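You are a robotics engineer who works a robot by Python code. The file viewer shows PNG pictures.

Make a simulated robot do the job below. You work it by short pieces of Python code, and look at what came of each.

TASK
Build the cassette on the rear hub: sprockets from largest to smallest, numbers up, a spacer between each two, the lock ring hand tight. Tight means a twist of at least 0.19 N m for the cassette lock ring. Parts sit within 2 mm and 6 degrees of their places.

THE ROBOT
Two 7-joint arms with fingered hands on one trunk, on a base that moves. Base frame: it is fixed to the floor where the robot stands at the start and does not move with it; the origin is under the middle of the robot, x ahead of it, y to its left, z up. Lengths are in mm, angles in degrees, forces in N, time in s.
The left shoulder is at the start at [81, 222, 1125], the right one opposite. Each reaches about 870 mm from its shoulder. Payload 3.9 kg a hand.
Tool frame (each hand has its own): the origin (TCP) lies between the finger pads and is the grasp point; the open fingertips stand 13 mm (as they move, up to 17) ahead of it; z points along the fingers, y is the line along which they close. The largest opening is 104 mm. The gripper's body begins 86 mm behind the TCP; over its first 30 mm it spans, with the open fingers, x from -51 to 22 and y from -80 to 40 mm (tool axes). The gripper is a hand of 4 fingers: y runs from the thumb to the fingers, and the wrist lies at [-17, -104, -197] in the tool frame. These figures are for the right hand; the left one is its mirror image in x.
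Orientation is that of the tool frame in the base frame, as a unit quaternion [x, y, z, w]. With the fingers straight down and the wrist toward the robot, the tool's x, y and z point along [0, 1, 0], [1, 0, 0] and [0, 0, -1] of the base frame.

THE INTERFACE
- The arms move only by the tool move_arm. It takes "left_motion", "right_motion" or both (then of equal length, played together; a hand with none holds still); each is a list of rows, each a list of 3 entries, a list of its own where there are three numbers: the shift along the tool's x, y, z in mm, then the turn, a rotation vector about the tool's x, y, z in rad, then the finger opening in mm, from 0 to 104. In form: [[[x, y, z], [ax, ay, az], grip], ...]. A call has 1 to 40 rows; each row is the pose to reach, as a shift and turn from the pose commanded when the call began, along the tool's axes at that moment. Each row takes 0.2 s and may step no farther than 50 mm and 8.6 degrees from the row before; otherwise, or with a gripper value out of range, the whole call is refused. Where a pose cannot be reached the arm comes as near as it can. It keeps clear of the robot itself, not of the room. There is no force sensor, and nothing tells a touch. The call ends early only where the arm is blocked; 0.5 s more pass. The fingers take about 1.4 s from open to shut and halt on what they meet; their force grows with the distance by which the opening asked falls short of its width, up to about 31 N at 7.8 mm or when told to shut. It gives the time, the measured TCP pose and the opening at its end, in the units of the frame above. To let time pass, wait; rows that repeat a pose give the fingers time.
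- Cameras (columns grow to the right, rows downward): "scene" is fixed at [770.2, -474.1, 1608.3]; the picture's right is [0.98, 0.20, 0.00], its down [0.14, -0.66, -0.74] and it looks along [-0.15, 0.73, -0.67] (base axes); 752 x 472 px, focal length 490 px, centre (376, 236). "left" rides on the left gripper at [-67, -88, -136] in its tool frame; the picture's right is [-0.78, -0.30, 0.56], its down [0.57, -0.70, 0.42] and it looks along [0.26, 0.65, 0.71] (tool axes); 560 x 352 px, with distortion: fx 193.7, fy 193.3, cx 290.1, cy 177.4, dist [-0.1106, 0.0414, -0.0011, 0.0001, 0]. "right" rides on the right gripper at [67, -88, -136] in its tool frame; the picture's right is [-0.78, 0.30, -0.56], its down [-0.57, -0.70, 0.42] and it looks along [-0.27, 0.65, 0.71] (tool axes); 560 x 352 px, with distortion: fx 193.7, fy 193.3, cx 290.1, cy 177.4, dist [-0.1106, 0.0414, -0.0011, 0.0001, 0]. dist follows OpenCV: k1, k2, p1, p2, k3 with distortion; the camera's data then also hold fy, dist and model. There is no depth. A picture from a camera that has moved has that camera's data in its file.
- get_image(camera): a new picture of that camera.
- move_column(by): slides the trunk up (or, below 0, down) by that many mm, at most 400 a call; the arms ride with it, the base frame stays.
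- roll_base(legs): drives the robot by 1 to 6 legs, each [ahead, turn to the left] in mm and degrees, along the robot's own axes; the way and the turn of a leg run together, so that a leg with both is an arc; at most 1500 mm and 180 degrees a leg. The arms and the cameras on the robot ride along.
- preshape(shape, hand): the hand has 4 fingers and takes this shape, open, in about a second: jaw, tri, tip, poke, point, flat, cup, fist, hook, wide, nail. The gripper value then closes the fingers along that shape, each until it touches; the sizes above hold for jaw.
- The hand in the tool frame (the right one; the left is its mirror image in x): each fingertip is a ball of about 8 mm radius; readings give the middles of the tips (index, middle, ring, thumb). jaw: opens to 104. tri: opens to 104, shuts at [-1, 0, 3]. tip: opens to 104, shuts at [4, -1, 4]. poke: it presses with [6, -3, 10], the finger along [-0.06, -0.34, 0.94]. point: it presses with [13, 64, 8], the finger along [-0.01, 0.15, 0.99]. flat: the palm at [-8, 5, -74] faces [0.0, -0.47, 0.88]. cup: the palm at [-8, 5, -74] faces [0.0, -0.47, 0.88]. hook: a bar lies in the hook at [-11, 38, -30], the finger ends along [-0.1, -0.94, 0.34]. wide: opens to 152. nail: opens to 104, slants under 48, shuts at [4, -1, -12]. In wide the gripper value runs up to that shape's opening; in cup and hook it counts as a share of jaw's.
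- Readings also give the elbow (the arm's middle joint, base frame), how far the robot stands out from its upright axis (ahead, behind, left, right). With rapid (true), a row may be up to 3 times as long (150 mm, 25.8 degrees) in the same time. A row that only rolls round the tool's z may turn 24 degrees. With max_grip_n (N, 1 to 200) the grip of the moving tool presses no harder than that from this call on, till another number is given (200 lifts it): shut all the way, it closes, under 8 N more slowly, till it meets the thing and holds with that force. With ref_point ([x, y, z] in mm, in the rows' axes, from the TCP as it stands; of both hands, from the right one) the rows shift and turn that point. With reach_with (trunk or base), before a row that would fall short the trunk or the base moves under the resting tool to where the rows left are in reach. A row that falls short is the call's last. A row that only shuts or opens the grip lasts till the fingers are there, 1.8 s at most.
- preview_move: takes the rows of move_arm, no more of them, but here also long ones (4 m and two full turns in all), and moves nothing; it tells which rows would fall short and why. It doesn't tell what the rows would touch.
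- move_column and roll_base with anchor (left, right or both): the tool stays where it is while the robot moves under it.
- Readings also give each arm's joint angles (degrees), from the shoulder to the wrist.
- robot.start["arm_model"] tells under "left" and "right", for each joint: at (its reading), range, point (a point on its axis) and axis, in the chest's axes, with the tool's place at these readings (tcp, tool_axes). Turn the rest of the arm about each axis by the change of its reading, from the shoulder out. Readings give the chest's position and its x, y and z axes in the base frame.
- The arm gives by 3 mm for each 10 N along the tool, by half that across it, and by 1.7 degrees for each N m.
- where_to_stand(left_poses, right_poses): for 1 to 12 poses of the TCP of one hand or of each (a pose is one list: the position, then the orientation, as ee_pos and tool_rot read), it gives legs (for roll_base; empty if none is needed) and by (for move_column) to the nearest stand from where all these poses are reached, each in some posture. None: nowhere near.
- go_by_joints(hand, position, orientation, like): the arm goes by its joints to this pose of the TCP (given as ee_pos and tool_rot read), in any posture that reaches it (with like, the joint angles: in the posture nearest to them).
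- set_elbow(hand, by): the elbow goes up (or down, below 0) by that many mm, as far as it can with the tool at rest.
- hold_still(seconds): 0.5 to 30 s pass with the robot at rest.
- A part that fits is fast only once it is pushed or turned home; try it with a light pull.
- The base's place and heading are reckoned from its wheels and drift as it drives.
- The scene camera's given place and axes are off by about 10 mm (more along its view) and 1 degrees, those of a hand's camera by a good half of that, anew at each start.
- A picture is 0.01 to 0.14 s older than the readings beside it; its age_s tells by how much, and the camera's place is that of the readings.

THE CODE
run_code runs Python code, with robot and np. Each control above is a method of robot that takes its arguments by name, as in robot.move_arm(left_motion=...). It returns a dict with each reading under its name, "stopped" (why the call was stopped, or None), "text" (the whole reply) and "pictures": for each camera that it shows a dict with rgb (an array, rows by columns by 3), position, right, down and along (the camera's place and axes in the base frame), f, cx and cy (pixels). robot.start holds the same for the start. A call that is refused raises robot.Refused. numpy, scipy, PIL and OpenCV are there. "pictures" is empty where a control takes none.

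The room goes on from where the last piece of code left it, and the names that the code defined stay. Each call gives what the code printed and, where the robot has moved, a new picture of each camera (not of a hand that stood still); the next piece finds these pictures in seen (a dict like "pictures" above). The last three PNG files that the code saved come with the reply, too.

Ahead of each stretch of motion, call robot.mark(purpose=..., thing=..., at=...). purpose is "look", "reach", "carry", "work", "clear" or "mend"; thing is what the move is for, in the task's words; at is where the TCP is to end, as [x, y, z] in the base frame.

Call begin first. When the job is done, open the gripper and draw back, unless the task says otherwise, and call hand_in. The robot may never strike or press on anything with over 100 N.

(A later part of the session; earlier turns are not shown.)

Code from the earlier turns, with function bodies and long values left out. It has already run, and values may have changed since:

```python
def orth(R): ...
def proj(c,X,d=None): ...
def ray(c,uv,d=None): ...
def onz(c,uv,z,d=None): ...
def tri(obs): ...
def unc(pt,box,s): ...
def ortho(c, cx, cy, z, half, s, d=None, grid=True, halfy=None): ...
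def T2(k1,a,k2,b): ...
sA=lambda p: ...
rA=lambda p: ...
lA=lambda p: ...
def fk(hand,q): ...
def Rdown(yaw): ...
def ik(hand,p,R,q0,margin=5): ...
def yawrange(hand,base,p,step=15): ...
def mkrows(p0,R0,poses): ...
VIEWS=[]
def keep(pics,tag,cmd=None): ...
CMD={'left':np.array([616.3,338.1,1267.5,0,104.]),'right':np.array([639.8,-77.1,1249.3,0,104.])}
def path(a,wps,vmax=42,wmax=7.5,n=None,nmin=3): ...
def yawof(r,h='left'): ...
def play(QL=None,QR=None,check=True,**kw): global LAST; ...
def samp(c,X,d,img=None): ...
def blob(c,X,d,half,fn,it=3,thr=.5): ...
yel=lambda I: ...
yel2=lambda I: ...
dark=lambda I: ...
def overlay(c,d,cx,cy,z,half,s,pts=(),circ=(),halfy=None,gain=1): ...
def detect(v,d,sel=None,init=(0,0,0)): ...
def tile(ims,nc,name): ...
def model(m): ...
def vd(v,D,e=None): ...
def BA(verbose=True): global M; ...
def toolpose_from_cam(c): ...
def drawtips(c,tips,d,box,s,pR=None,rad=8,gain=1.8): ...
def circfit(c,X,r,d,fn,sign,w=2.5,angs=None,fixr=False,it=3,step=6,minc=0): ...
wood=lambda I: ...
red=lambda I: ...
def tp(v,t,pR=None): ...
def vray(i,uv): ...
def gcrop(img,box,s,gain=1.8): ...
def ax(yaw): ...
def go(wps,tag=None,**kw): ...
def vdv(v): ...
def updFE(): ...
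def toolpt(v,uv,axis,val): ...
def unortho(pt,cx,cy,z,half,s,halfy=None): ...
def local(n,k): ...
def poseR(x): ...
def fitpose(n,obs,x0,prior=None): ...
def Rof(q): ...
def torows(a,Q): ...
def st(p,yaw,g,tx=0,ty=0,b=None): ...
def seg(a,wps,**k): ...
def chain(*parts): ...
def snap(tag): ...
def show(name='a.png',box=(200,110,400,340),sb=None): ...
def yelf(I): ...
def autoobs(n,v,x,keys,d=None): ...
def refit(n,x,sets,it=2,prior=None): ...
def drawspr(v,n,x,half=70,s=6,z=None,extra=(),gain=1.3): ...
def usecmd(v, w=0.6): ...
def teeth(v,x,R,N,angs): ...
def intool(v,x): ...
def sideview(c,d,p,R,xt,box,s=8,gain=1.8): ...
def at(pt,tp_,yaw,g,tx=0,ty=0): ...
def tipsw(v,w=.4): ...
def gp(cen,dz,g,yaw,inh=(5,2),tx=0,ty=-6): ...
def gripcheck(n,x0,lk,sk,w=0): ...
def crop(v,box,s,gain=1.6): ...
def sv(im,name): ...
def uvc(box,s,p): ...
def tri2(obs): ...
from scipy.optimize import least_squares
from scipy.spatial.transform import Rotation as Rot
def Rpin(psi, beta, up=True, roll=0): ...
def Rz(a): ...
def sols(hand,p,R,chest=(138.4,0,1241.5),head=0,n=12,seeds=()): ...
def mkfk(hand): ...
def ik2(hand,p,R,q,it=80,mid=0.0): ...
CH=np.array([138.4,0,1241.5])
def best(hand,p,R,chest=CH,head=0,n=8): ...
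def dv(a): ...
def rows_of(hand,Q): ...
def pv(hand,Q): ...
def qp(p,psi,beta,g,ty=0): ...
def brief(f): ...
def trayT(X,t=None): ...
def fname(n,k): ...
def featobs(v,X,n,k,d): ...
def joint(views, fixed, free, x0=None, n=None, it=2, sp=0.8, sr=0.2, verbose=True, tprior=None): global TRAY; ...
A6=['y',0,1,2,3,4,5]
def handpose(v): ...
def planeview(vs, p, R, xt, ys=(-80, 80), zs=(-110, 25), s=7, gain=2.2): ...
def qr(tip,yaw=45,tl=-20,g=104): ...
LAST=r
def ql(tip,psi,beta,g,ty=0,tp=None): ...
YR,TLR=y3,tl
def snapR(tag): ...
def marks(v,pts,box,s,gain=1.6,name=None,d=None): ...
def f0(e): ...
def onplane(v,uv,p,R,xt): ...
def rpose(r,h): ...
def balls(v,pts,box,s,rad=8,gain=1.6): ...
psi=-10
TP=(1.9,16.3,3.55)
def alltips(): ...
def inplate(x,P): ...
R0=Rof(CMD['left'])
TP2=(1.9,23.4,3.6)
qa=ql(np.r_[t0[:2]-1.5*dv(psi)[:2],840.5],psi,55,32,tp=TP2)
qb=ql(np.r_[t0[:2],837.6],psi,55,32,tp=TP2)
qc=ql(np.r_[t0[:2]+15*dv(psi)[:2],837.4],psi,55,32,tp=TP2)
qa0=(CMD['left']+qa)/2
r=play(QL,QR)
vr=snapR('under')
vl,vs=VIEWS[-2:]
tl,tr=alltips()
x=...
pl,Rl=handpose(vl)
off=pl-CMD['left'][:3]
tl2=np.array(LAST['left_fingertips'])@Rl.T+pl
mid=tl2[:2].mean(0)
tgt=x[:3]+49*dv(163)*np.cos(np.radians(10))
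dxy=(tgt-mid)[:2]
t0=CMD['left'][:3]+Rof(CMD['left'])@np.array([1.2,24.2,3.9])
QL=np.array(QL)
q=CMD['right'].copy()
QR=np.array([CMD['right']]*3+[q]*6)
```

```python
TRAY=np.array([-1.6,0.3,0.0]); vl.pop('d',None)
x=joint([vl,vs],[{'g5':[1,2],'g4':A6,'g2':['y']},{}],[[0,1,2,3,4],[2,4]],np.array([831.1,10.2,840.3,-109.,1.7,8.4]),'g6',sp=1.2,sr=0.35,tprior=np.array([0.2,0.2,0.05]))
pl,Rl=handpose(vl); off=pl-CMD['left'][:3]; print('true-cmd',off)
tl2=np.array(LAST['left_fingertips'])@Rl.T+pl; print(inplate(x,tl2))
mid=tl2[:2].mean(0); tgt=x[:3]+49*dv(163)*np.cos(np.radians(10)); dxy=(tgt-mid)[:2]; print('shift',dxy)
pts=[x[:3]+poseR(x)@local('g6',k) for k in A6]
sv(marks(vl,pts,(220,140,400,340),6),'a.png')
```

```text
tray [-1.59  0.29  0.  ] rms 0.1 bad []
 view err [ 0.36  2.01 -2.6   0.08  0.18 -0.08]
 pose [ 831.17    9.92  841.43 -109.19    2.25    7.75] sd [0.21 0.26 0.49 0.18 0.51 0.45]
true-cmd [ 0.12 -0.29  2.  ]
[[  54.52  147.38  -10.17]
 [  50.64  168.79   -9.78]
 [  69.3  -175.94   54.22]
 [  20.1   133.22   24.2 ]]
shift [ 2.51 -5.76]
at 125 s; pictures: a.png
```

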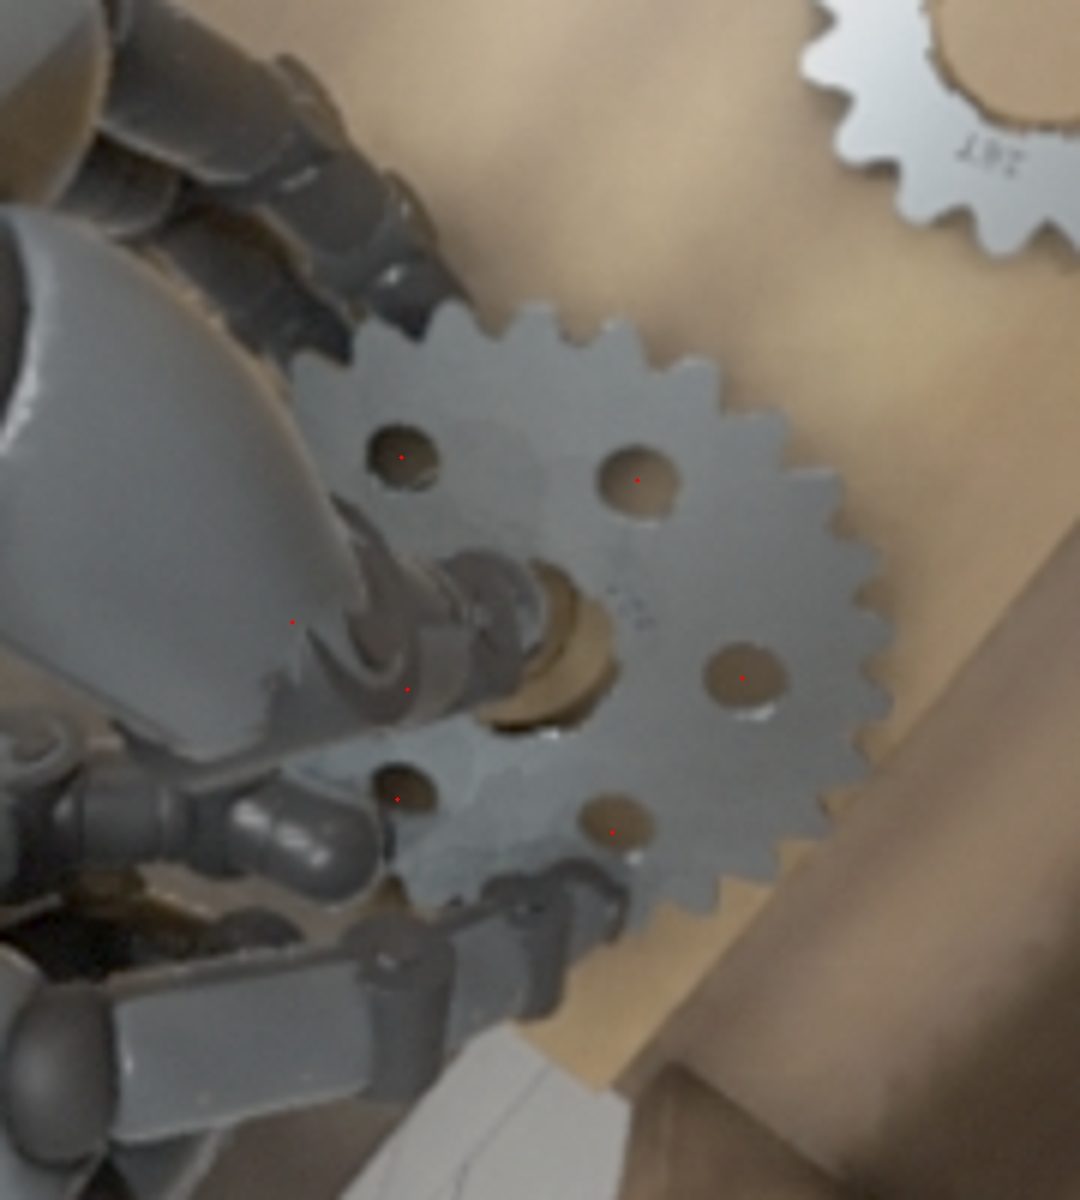

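```python
dxy=np.array([3.5,-5.5])
QL=[]
for s,beta,g,dz in ((0.5,55,32,0),(1,54,32,0.8),(1,52,27,2.5),(1,49,22,4.5),(1,46,17,6.5),(0.95,44,12,8)):
    QL.append(ql(np.r_[t0[:2]+s*dxy,t0[2]+dz],psi,beta,g,tp=(1.5,8.2+g/2,3.8)))
q=QL[-1].copy(); q[4]=0; QL+= [q,q.copy(),q.copy()]
QL=np.array(QL)
q=CMD['right'].copy(); q[2]+=2
QR=np.array([CMD['right']]*3+[q]*6)
robot.mark(purpose='reach',thing='largest sprocket',at=[float(a) for a in QL[-1][:3]])
r=play(QL,QR)
print(np.array(r['right_ee_pos'])-CMD['right'][:3],r['right_fingertips'])
snap('pinch'); vr=snapR('pinch'); vl,vs=VIEWS[-2:]; usecmd(vl,0.6)
tl,tr=alltips(); print(tl,tr)
sv(crop(len(VIEWS)-2,(220,140,400,340),6),'a.png'); sv(crop(len(VIEWS)-1,(410,340,530,440),9),'b.png'); sv(gcrop(vr['c']['rgb'],(100,30,330,210),6,1.6),'c.png')
```

```text
t 127.5 stopped None cmd [ 793.12   24.96  857.55 -190.      0.     46.      0.  ] d [-1.02  0.14 -0.55] yaw 169.85 tilt [40.74 -7.29] grip 7.6
[-1.62 -0.54  1.4 ] [[13.4, 61.6, 0.3], [-11.2, -6.9, -56.7], [-30.1, -10.0, -61.4], [17.5, 29.6, -26.6]]
views 82 83 cam-cmd [-1.68 -0.36 -0.26] rot err [ 0.22 -0.04  0.05] tips [[-7.9, 10.5, 2.8], [11.7, 10.6, 3.2], [30.2, -5.5, -63.9], [-1.4, -1.3, -2.0]]
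[[788.34  33.8  847.48]
 [785.1   14.47 847.13]
 [745.09   2.83 905.16]
 [791.81  26.57 859.32]] [[866.17 -15.61 837.96]
 [811.25 -80.95 873.47]
 [817.98 -99.14 877.02]
 [831.94 -33.11 854.89]]
at 127 s; pictures: scene, right, left, a.png, b.png, c.png
```

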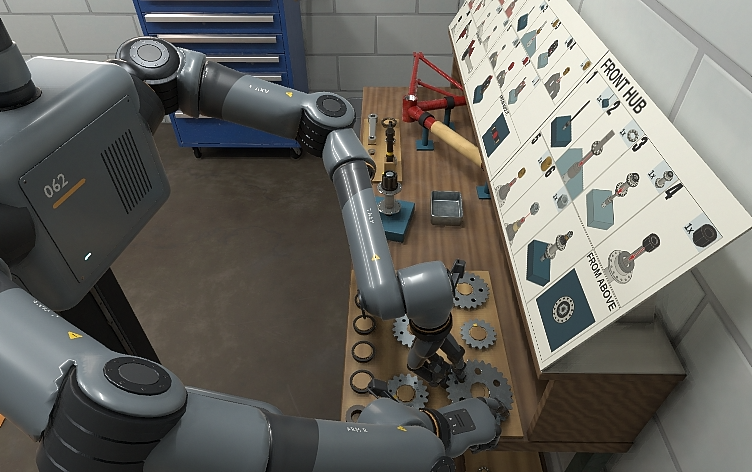

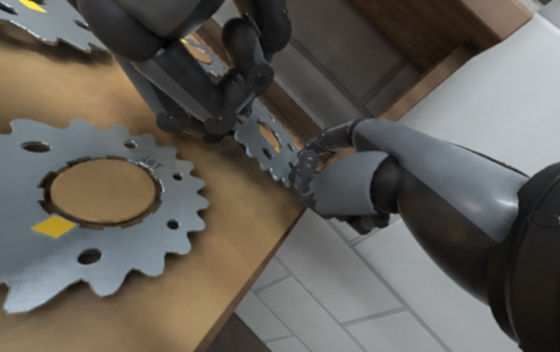

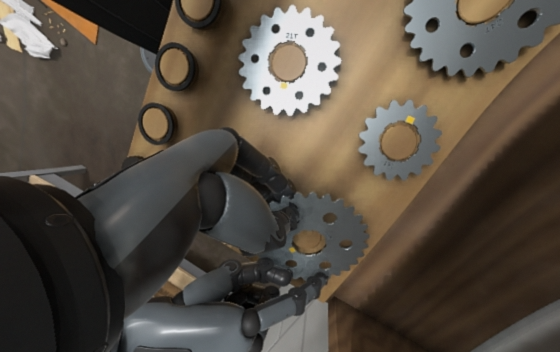

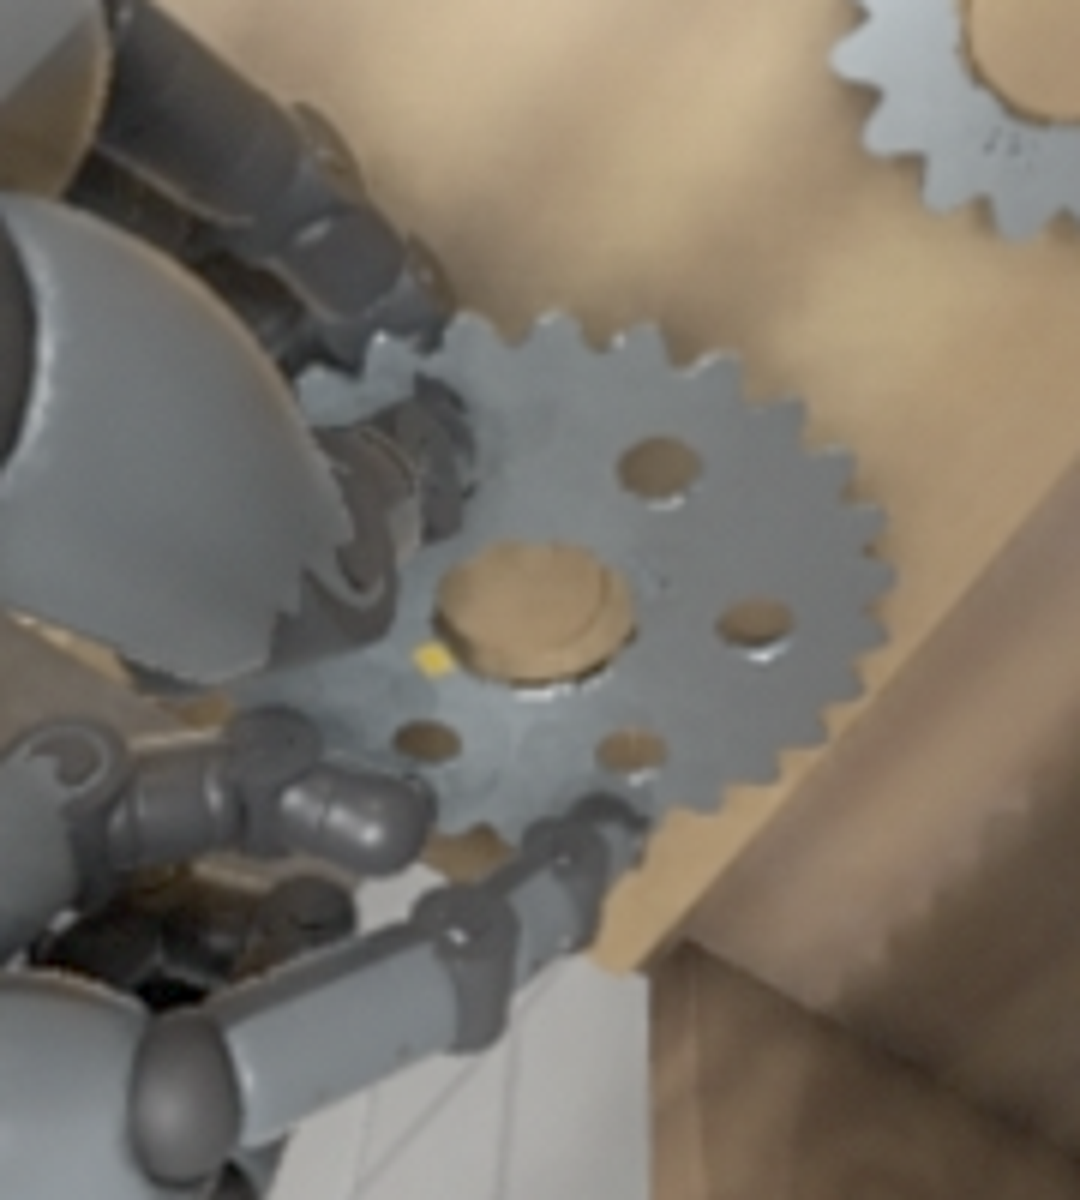

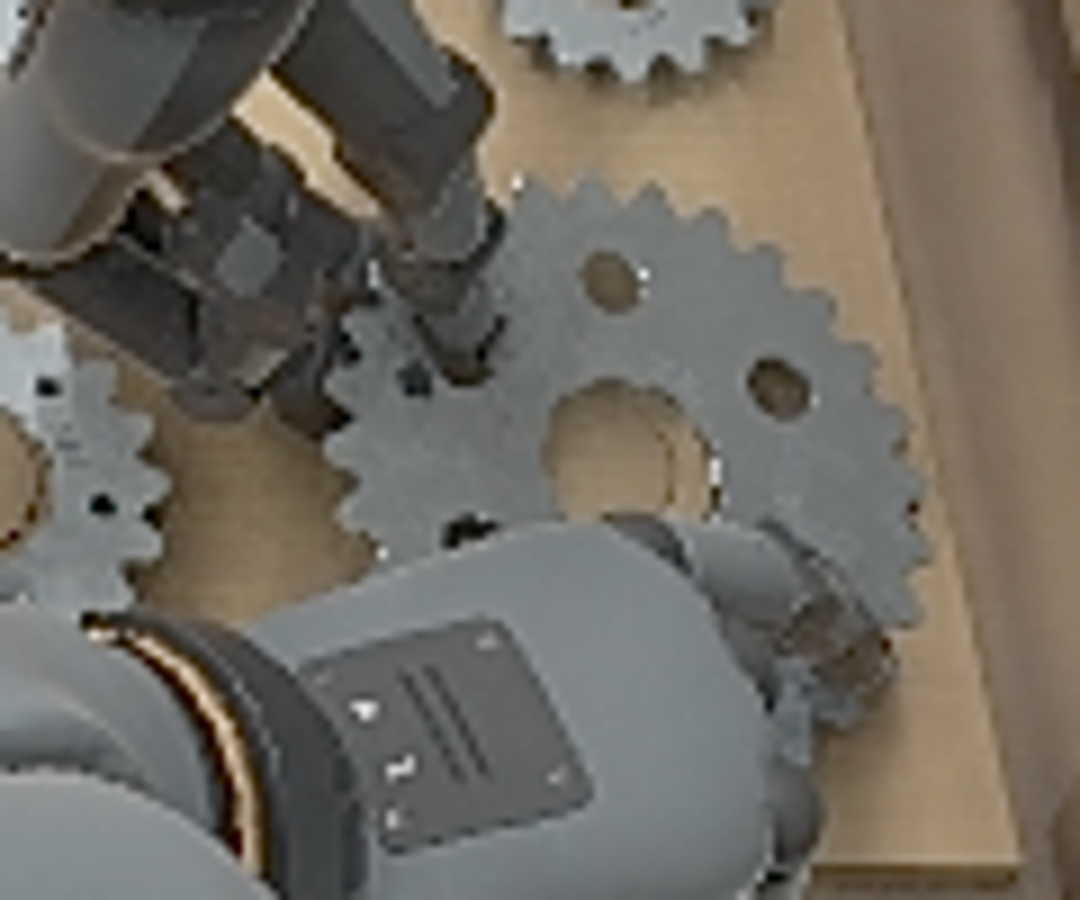

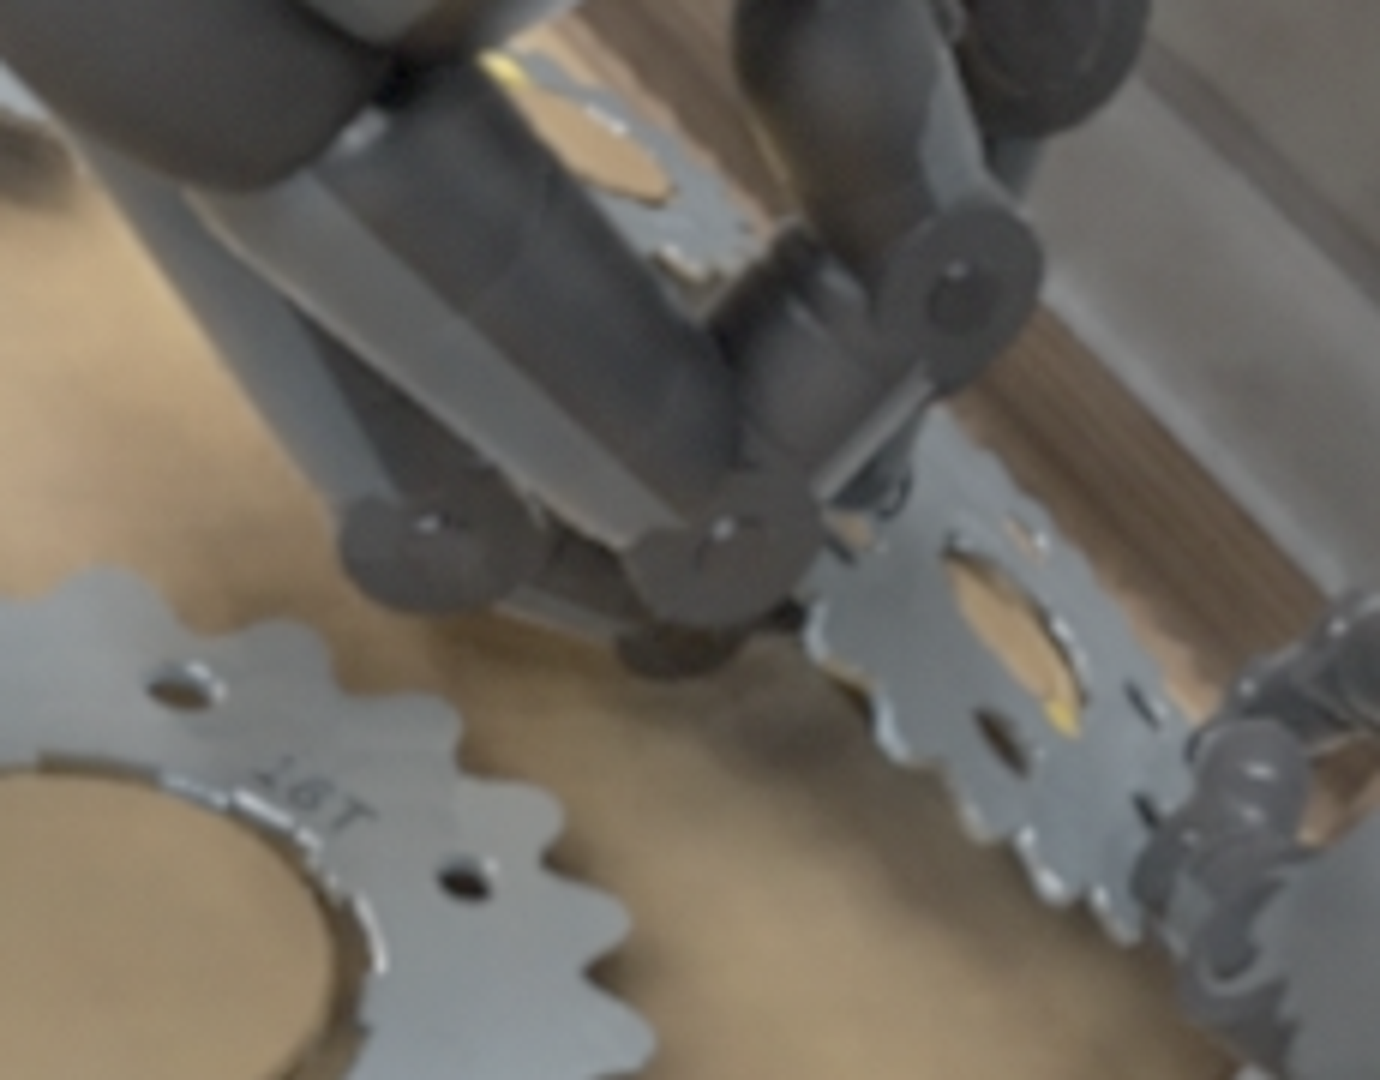

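```python
def fitmanual(n,obs,x0,prior=None):
    # obs: (view,key,uv)
    def f(z):
        r=[(proj(v['c'],z[:3]+poseR(z)@local(n,k),v.get('d',vdv(v)))[0]-uv)/0.25 for v,k,uv in obs]
        if prior is not None: r.append((z-x0)/prior)
        return np.concatenate(r)
    s=least_squares(f,x0); return s.x,np.sqrt(np.diag(np.linalg.inv(s.jac.T@s.jac))),np.sqrt(np.mean((s.fun*0.25)**2))
joint([vl],[{'g5':[1,2],'g4':A6,'g2':['y']}],None,sp=1.2,sr=0.35,tprior=np.array([0.2,0.2,0.05]))
joint([vr],[{'g3':['y',1,2,3,4]}],None,sp=1.5,sr=0.35,tprior=np.array([0.2,0.2,0.05]))
bl=(220,140,400,340); bs=(410,340,530,440); br=(100,30,330,210)
obs=[(vl,'y',uvc(bl,6,(433,659))),(vl,0,uvc(bl,6,(427,742))),(vl,1,uvc(bl,6,(632,755))),(vl,2,uvc(bl,6,(757,625))),(vl,3,uvc(bl,6,(659,469))),
     (vs,3,uvc(bs,9,(612,282))),(vs,2,uvc(bs,9,(779,387))),(vr,'y',uvc(br,6,(1061,718))),(vr,5,uvc(br,6,(1002,740)))]
x,sd,rms=fitmanual('g6',obs,x.copy()); print(x,sd,rms)
pl,Rl=handpose(vl); print('true-cmd',pl-CMD['left'][:3])
tl2=np.array(LAST['left_fingertips'])@Rl.T+pl; print(inplate(x,tl2))
print(robot.get_image(camera='scene').get('left_fingertips'))
```

```text
tray [-1.62  0.3   0.01] rms 0.1 bad []
 view err [ 0.33  1.56 -0.88  0.06  0.31  0.12]
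tray [-1.64  0.3  -0.  ] rms 0.17 bad []
 view err [-0.21  0.15  2.12  0.32  0.54 -0.39]
[ 828.11   10.22  843.94 -108.74    6.15   11.51] [0.12 0.1  0.18 0.18 0.34 0.32] 0.252929706149849
true-cmd [ 0.53 -0.18  0.37]
[[  44.62  148.6    -5.72]
 [  41.54  174.56   -4.75]
 [  92.4  -178.58   44.86]
 [  40.98  155.03    7.25]]
None
at 127 s; pictures: none, as the robot has not moved
```

```python
q0=CMD['left'].copy()
def setb(q,dxyz=(0,0,0),beta=None,dpsi=0,ty=None):
    q=q.copy(); q[:3]+=dxyz; q[3]+=dpsi
    if beta is not None: q[5]=90-beta
    if ty is not None: q[6]=ty
    return q
park=np.array([520,-390,1080,-20,104,-5,0.])
QR=np.array(path(CMD['right'],[qr((860,-24,868),32,TLR),qr((820,-80,915),25,-14),qr((720,-210,1010),8,-10),park],vmax=40,wmax=7.5)); n=len(QR); print(n,np.round(QR[:6],1))
k=4
QL=np.array([q0]*k+list(path(q0,[setb(q0,(-3,0.5,10),37),setb(q0,(-6,1,24),30)],n=n-k)))
robot.mark(purpose='carry',thing='largest sprocket',at=[float(a) for a in QL[-1][:3]])
r=play(QL,QR)
snap('lift'); vl,vs=VIEWS[-2:]; usecmd(vl,0.6)
sv(crop(len(VIEWS)-2,(220,140,400,340),6),'a.png'); sv(crop(len(VIEWS)-1,(410,330,530,440),9),'b.png')
```

```text
16 [[ 821.4  -61.7  833.6   32.7  104.   -16.     0. ]
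 [ 809.5  -72.9  858.2   31.3  104.   -15.9    0. ]
 [ 789.5  -95.3  880.    28.2  104.   -15.     0. ]
 [ 768.5 -119.   899.5   24.8  104.   -14.     0. ]
 [ 747.3 -141.2  920.6   21.7  104.   -13.1    0. ]
 [ 725.8 -163.2  941.5   18.5  104.   -12.3    0. ]]
t 131.1 stopped None cmd [ 787.12   25.96  881.55 -190.      0.     60.      0.  ] d [-1.32  0.74 -0.45] yaw 170.01 tilt [48.89 -9.02] grip 7.1
views 84 85 cam-cmd [-2.08 -1.1  -0.6 ] rot err [ 0.08  0.22 -0.02] tips [[-7.9, 10.5, 2.8], [11.4, 7.5, 2.3], [30.2, -5.5, -63.9], [-1.6, -2.3, -0.9]]
at 131 s; pictures: scene, right, left, a.png, b.png
```

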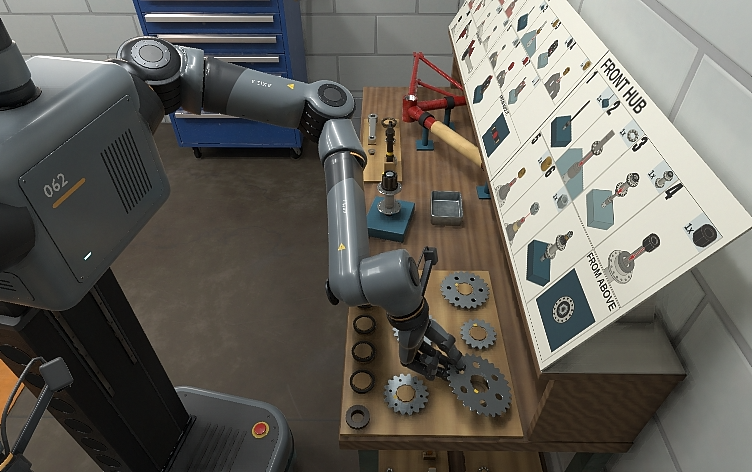

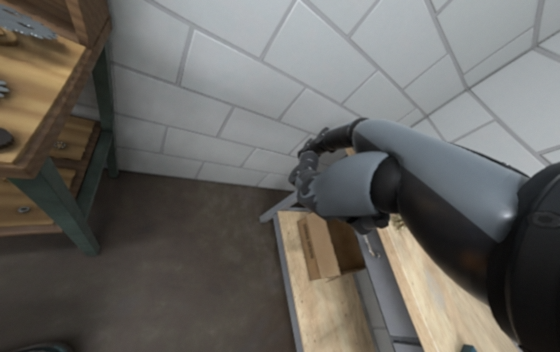

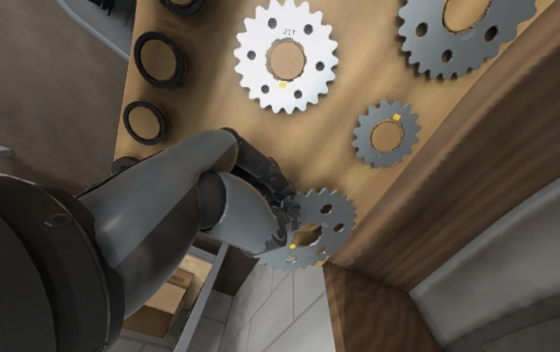

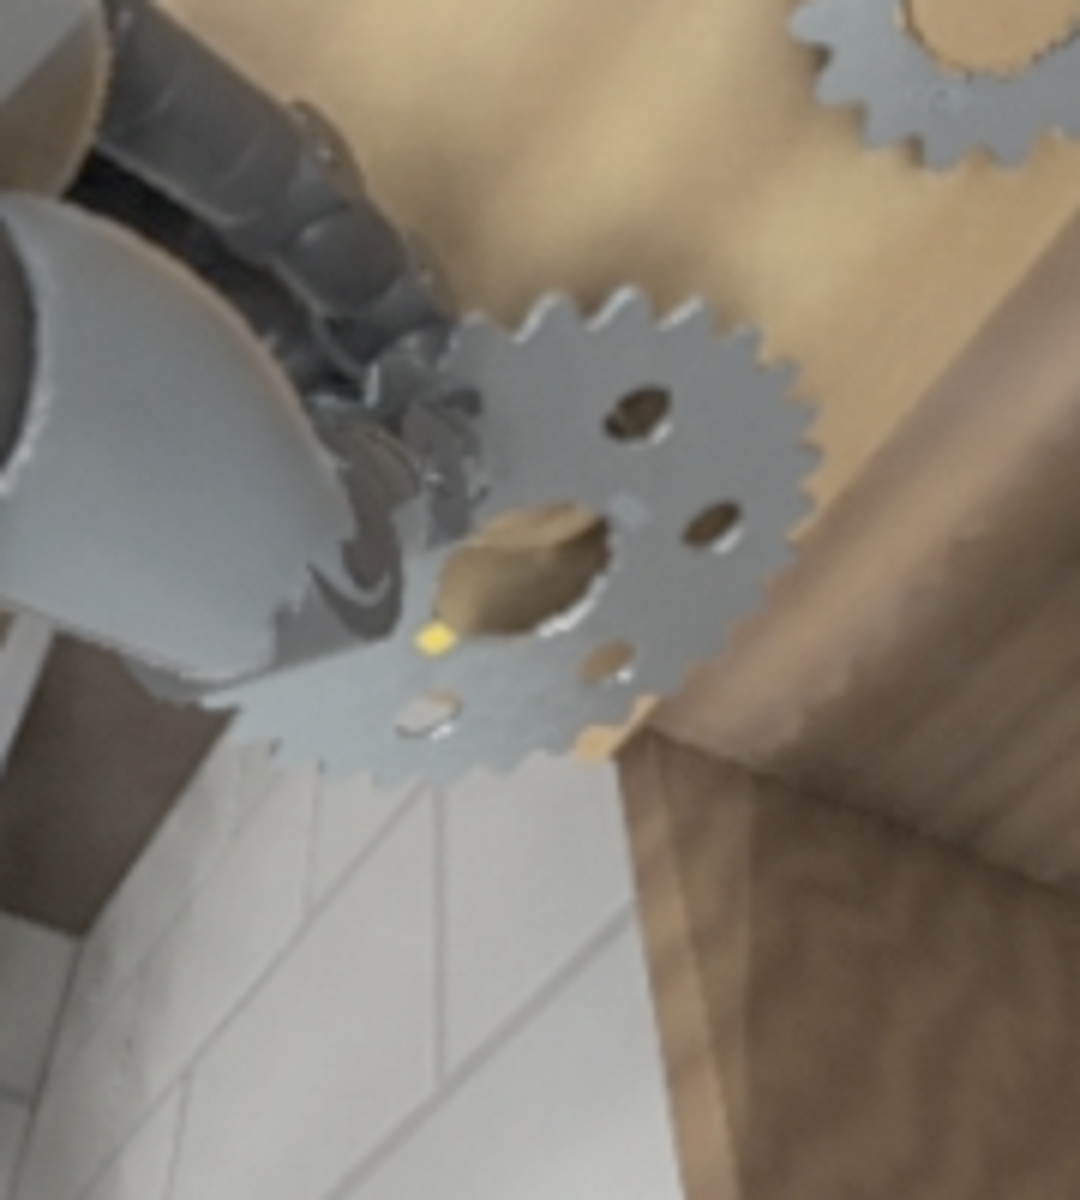

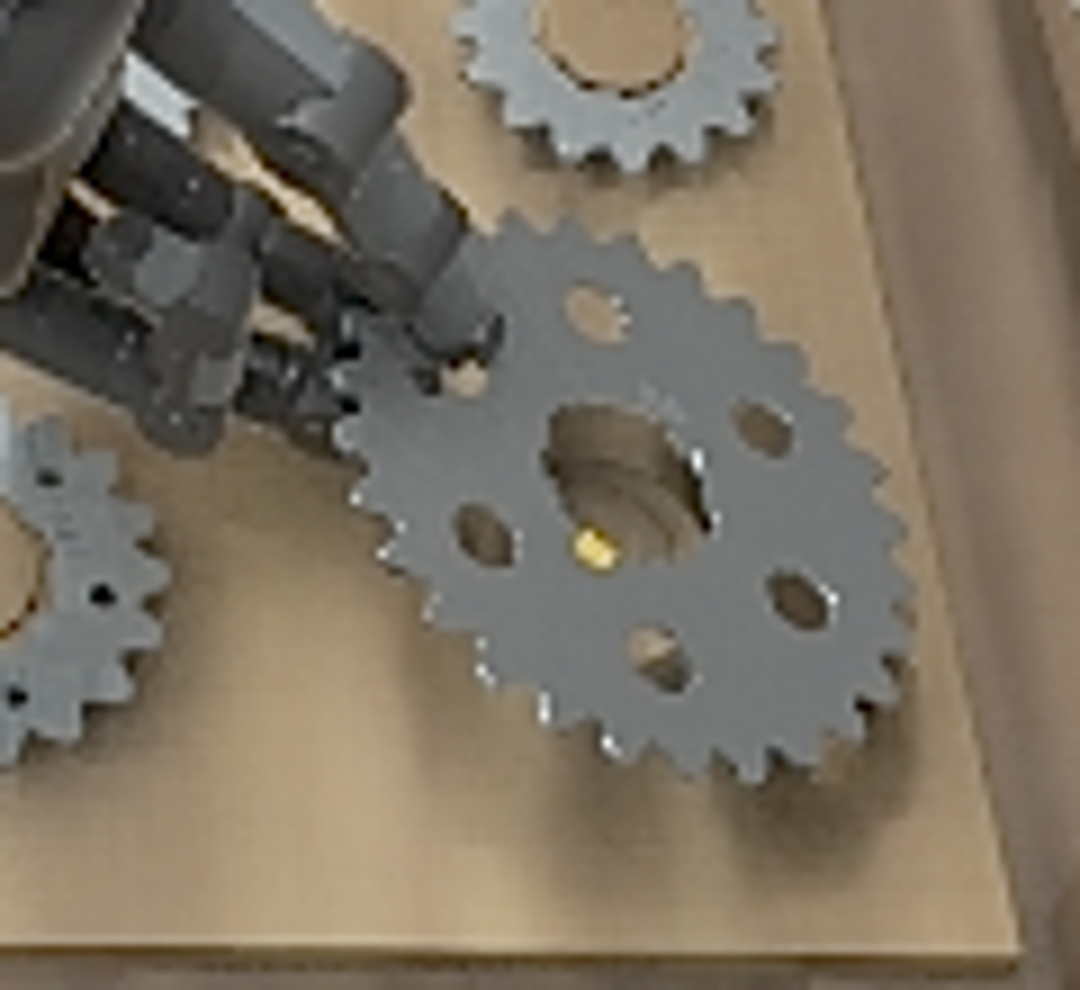

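```python
joint([vl],[{'g5':[1,2],'g4':A6,'g2':['y']}],None,sp=1.2,sr=0.35,tprior=np.array([0.2,0.2,0.05]))
bs=(410,330,530,440)
obs=[(vl,'y',uvc(bl,6,(435,638))),(vl,0,uvc(bl,6,(430,714))),(vl,1,uvc(bl,6,(610,662))),(vl,2,uvc(bl,6,(713,525))),(vl,3,uvc(bl,6,(639,413))),
     (vs,3,uvc(bs,9,(596,313))),(vs,2,uvc(bs,9,(763,429))),(vs,1,uvc(bs,9,(800,601))),(vs,0,uvc(bs,9,(658,660))),(vs,5,uvc(bs,9,(484,536))),(vs,'y',uvc(bs,9,(596,549)))]
x,sd,rms=fitmanual('g6',obs,x.copy()); print(x,sd,rms)
pl,Rl=handpose(vl); print('true-cmd',pl-CMD['left'][:3])
tl2=np.array(LAST['left_fingertips'])@Rl.T+pl; print(inplate(x,tl2))
def rimlow(x,R=55):
    P=np.array([x[:3]+poseR(x)@(R*dv(a)+[0,0,-2]) for a in range(0,360,5)]); return P[P[:,2].argmin()]
print('lowest',rimlow(x)); print('centre in tool',Rl.T@(x[:3]-pl),'normal in tool',Rl.T@poseR(x)[:,2])
```

```text
tray [-1.66  0.3  -0.  ] rms 0.09 bad []
 view err [ 0.55  1.66 -1.39 -0.01  0.35  0.09]
[ 824.24   10.77  867.09 -107.71   -6.85   18.47] [0.12 0.11 0.19 0.21 0.3  0.39] 0.21044018211273502
true-cmd [0.45 0.02 1.34]
[[  44.8   148.45   -4.27]
 [  41.14  174.28   -4.62]
 [ 105.94 -174.8    18.76]
 [  43.03  159.38    7.74]]
lowest [871.49  30.27 846.68]
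centre in tool [ 8.58 -5.5  41.5 ] normal in tool [-0.17 -0.96 -0.21]
at 131 s; pictures: none, as the robot has not moved
```

```python
def qfromR(p,R,g,q0):
    f=lambda a: Rot.from_matrix(Rof(np.array([0,0,0,a[0],0,a[1],a[2]])).T@R).as_rotvec()
    a=least_squares(f,[q0[3],q0[5],q0[6]]).x
    return np.r_[p,a[0],g,a[1],a[2]]
def setrel(pl,Rl,x):
    global REL
    REL=(Rl.T@(x[:3]-pl),Rl.T@poseR(x))
def qplate(c,key,g,q0,tilt=(0,0),off=np.zeros(3)):
    # command that puts the held part's centre at c with its key at angle key; off = true - commanded TCP
    R=poseR(np.r_[0,0,0,key,tilt])@REL[1].T
    return qfromR(np.array(c,float)-R@REL[0]-off,R,g,q0)
setrel(pl,Rl,x)
q0=CMD['left'].copy()
w1=qplate((805,35,925),-108,0,q0); w2=qplate((745,160,975),-118,0,w1); w3=qplate((655,310,1000),-148,0,w2)
w4=qplate((586.5,430,990),-180,0,w3); w5=qplate((586.5,430,925),-180,0,w4)
print(np.round([w1,w2,w3,w4,w5],1)); print(pv('left',[w1,w2,w3,w4,w5,setb(w5,(-10,35,0))]))
QL=np.array(path(q0,[w1,w2,w3],vmax=28,wmax=5)); print(len(QL))
robot.mark(purpose='carry',thing='largest sprocket',at=[float(a) for a in w5[:3]])
r=play(QL); print(r['left_joint angles'])
snap('hublook'); vl,vs=VIEWS[-2:]; usecmd(vl,0.6)
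sv(gcrop(vl['c']['rgb'],(0,0,560,352),3,1.3),'a.png'); sv(crop(len(VIEWS)-1,(350,150,470,260),9,1.3),'b.png')
```

```text
[[ 765.    49.2  930.1 -196.9    0.    76.4  -13.8]
 [ 708.1  180.9  980.1 -206.9    0.    76.4  -13.8]
 [ 633.5  346.6 1005.1 -236.9    0.    76.4  -13.8]
 [ 587.6  472.4  995.1 -268.9    0.    76.4  -13.8]
 [ 587.6  472.4  930.1 -268.9    0.    76.4  -13.8]]
left hand would fall short: row 5, 6 (row 5: joint 1 at its end (1 is at the shoulder); short by 44.0 mm and 1.0 degrees; another posture of the arm reaches the last pose; with reach_with the robot looks for a place from which the rows are in reach)
left fingertips at the last pose, as now bent (base frame): [[586.0, 508.0, 920.0], [567.0, 506.0, 920.0], [534.0, 563.0, 943.0], [578.0, 508.0, 932.0]]
17
Traceback (most recent call last):
  File "code103", line 19, in <module>
    r=play(QL); print(r['left_joint angles'])
  File "code12", line 30, in play
    r=robot.move_arm(**a,**kw); LAST=r
Refused: row 2 steps farther than a row can; nothing moved
at 131 s; pictures: scene
```

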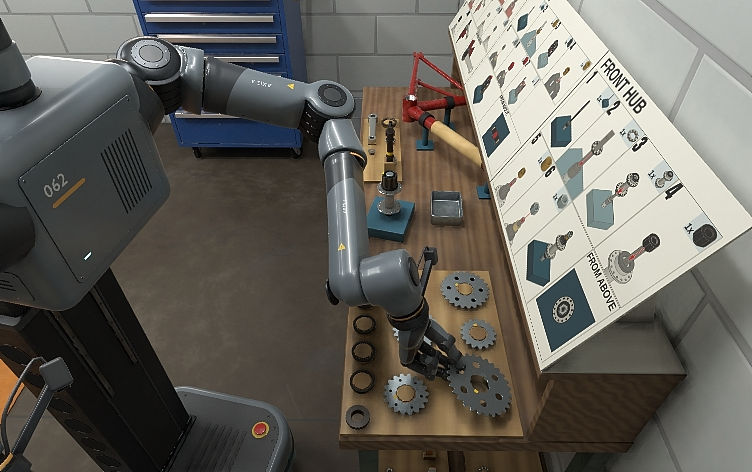

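```python
print(LAST['left_joint angles'])
for dzc in (0,-80):
  for w in (w4,w5):
    o=best('left',w[:3],Rof(w),chest=CH+[0,0,dzc],n=25); seenq=[]
    for mg,q,e in o:
        k=(np.sign(q[5]),np.sign(q[6]),round(q[2]/60))
        if k in seenq: continue
        seenq.append(k); print(dzc,round(w[2]),round(mg),np.round(q),np.round(e))
def tryp(ws):
    t=pv('left',ws).split('\n')[0]; return t[:150]
for nm,ws in {
 'a':[w1,qplate((745,160,975),-100,0,w1),qplate((680,300,1000),-105,0,w1),qplate((620,400,1000),-135,0,w2),w4,w5],
 'b':[w1,qplate((745,160,975),-108,0,w1),qplate((660,330,990),-125,0,w1),w4,w5],
 'c':[w1,qplate((720,160,960),-90,0,w1),qplate((640,330,990),-90,0,w1),qplate((600,400,995),-130,0,w2),w4,w5],
 'd':[w1,qplate((745,160,975),-135,0,w1),qplate((660,330,990),-170,0,w2),w4,w5],
 }.items(): print(nm,tryp(ws))
```

```text
[65.6, 36.8, -84.5, 93.7, 49.2, -62.7, -108.7]
0 995 43 [ -12.   93.  -18.   73.  -33.   72. -126.] [ 216.  513. 1245.]
0 995 40 [  -3.  101.  -36.   75.  -21.   69. -132.] [ 229.  511. 1276.]
0 995 30 [-14.  73.  18.  90. 114. -85.  86.] [ 194.  502. 1162.]
0 930 43 [  -4.   85.  -27.   67.  -38.   71. -129.] [ 226.  510. 1200.]
0 930 34 [  14.   95.  -60.   71.  -19.   65. -138.] [ 249.  511. 1248.]
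0 930 33 [-10.  68.   9.  85. 110. -82.  80.] [ 203.  494. 1137.]
0 930 7 [  76.   28.  125.   64.  -67. -108.   15.] [ 496.  316. 1199.]
-80 995 33 [  18.  114.  -58.   82.  -13.   72. -132.] [ 227.  496. 1260.]
-80 995 31 [ -20.   89.    8.   73.  -45.   84. -114.] [ 198.  513. 1156.]
-80 995 25 [-17.  78.  27.  92. 120. -90.  92.] [ 191.  509. 1113.]
-80 995 11 [ 74. 114. -93.  91. 153. -72.  70.] [ 223.  496. 1261.]
-80 995 8 [ 102.   36.  130.   73.  -94. -107.   15.] [ 493.  314. 1256.]
-80 995 8 [ 48. 114. -68.  90. 156. -72.  69.] [ 226.  495. 1266.]
-80 930 42 [  -9.  101.  -27.   76.  -23.   70. -130.] [ 224.  511. 1199.]
-80 930 29 [-15.  74.  19.  90. 115. -86.  87.] [ 192.  504. 1089.]
a every row is in reach
b every row is in reach
c left hand would fall short: row 4, 5, 6 (row 4: joint 4, 7 at its end (1 is at the shoulder); short by 91.0 mm and 36.0 degrees; another posture of th
d every row is in reach
at 131 s; pictures: scene
```

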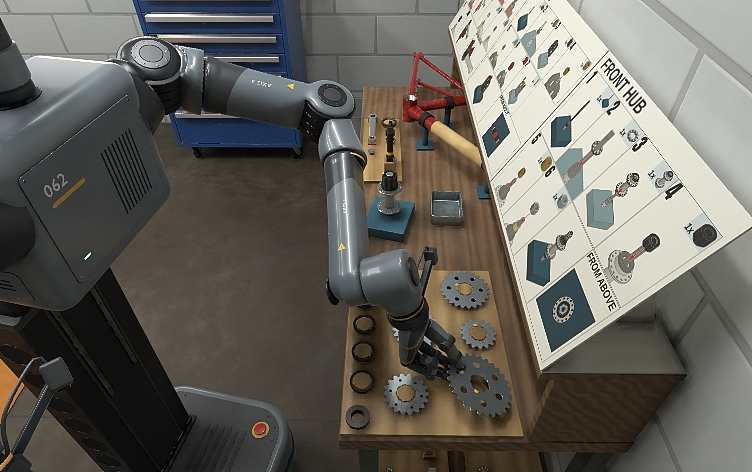

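```python
def steps(q0,Q):
    Q=[q0]+list(Q); return max(np.linalg.norm(a[:3]-b[:3]) for a,b in zip(Q,Q[1:])), max(np.degrees(Rot.from_matrix(Rof(a).T@Rof(b)).magnitude()) for a,b in zip(Q,Q[1:]))
def path2(q0,W,v=40,w=7.5):
    for n in range(2,41):
        Q=np.array(path(q0,W,n=n)); a,b=steps(q0,Q)
        if a<=v and b<=w: return Q
    return Q
w1=qplate((802,40,930),-108,0,q0); w2=qplate((745,160,975),-108,0,w1); w3=qplate((668,322,995),-125,0,w1)
QL=path2(q0,[w1,w2,w3],30,6.5); print(len(QL),steps(q0,QL))
Q2=path2(w3,[qplate((610,400,995),-162,0,w3),w4],30,6.5)
t=tryp(list(QL)+list(Q2)+[w5,setb(w5,(-10,35,0))]); print(len(Q2),t)
if 'short' not in t:
    robot.mark(purpose='carry',thing='largest sprocket',at=[float(a) for a in w5[:3]])
    r=play(QL); print(r['left_joint angles'])
    snap('hublook'); vl,vs=VIEWS[-2:]; usecmd(vl,0.6)
    sv(gcrop(vl['c']['rgb'],(0,0,560,352),3,1.3),'a.png'); sv(crop(len(VIEWS)-1,(350,150,470,260),9,1.3),'b.png')
```

```text
24 (np.float64(17.783209366635777), np.float64(6.4314831698356345))
11 every row is in reach
t 136.3 stopped None cmd [ 633.89  347.23 1000.06 -213.88    0.     76.44  -13.77] d [-2.39 -0.03 -0.46] yaw 117.08 tilt [ 51.23 -22.46] grip 7.0
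[47.3, 118.4, -91.5, 136.7, 9.0, -13.4, -112.2]
views 86 87 cam-cmd [-2.85  0.95  0.75] rot err [-0.07 -0.04 -0.1 ] tips [[-7.9, 10.5, 2.8], [10.7, 8.3, 3.3], [30.2, -5.5, -63.9], [-0.8, -3.2, -1.6]]
at 136 s; pictures: scene, left, a.png, b.png
```

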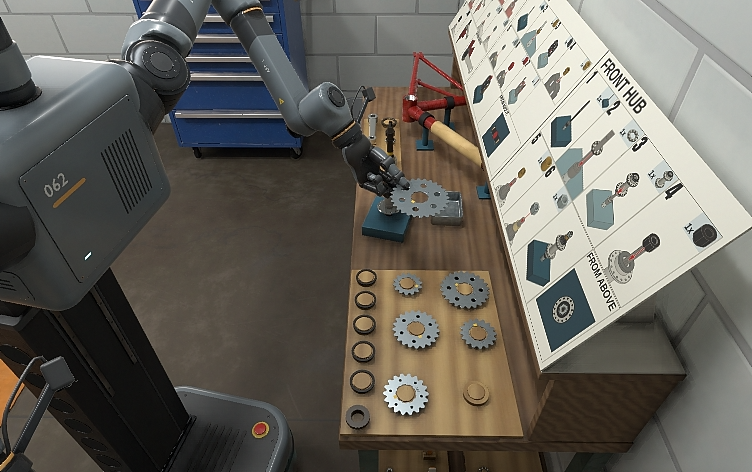

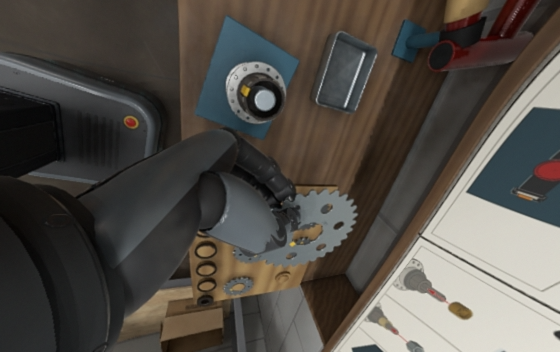

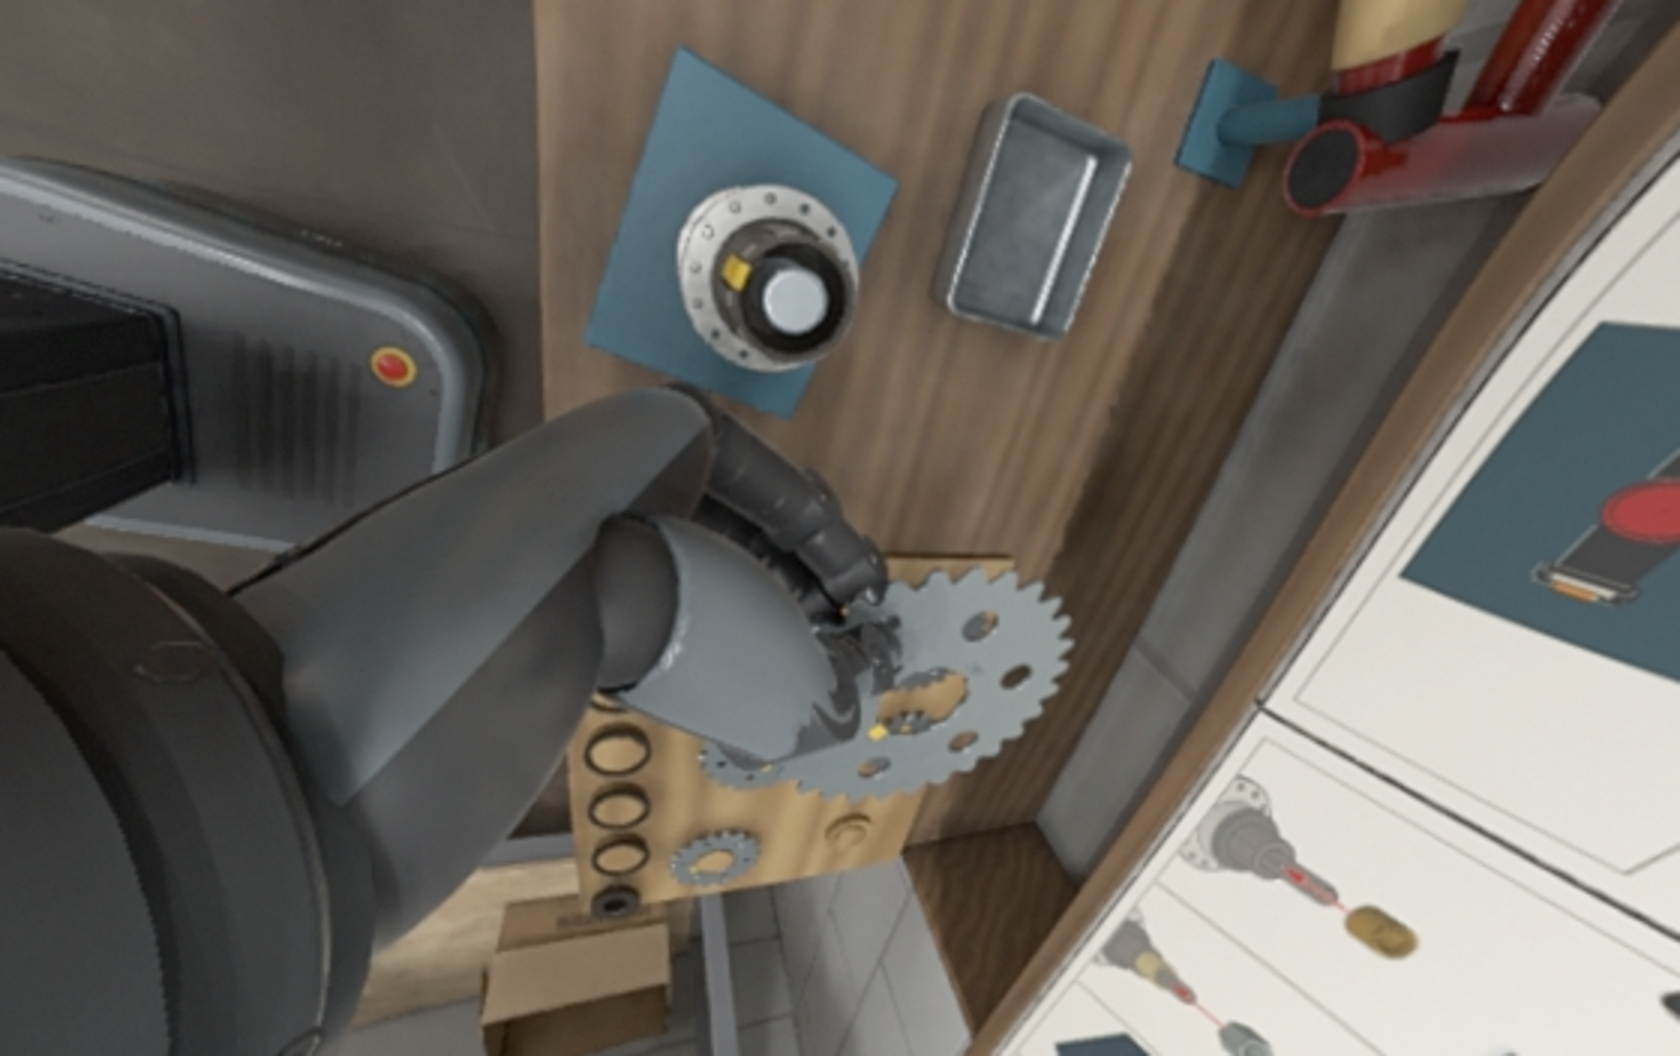

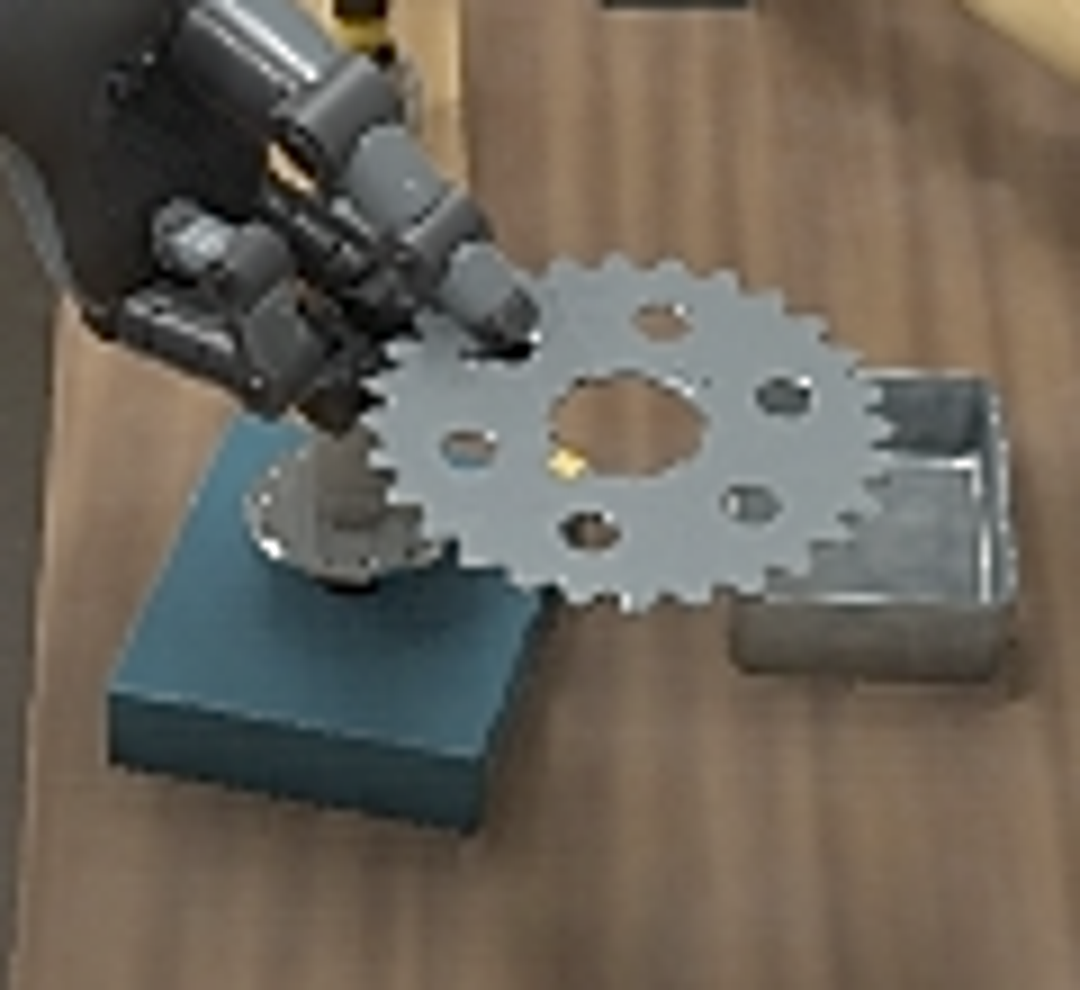

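```python
bh=(185,5,315,145); bsh=(360,162,422,246)
sv(gcrop(vl['c']['rgb'],(215,50,295,130),14,1.5),'a.png'); sv(gcrop(VIEWS[85]['c']['rgb'],bsh,14,1.6),'b.png'); sv(gcrop(vl['c']['rgb'],(250,175,370,275),10,1.4),'c.png')
print(vl['c']['position'], vl['e0'])
```

```text
[ 548.9  439.2 1126.1] [ 1.08 -0.95 -1.05]
at 136 s; pictures: a.png, b.png, c.png
```

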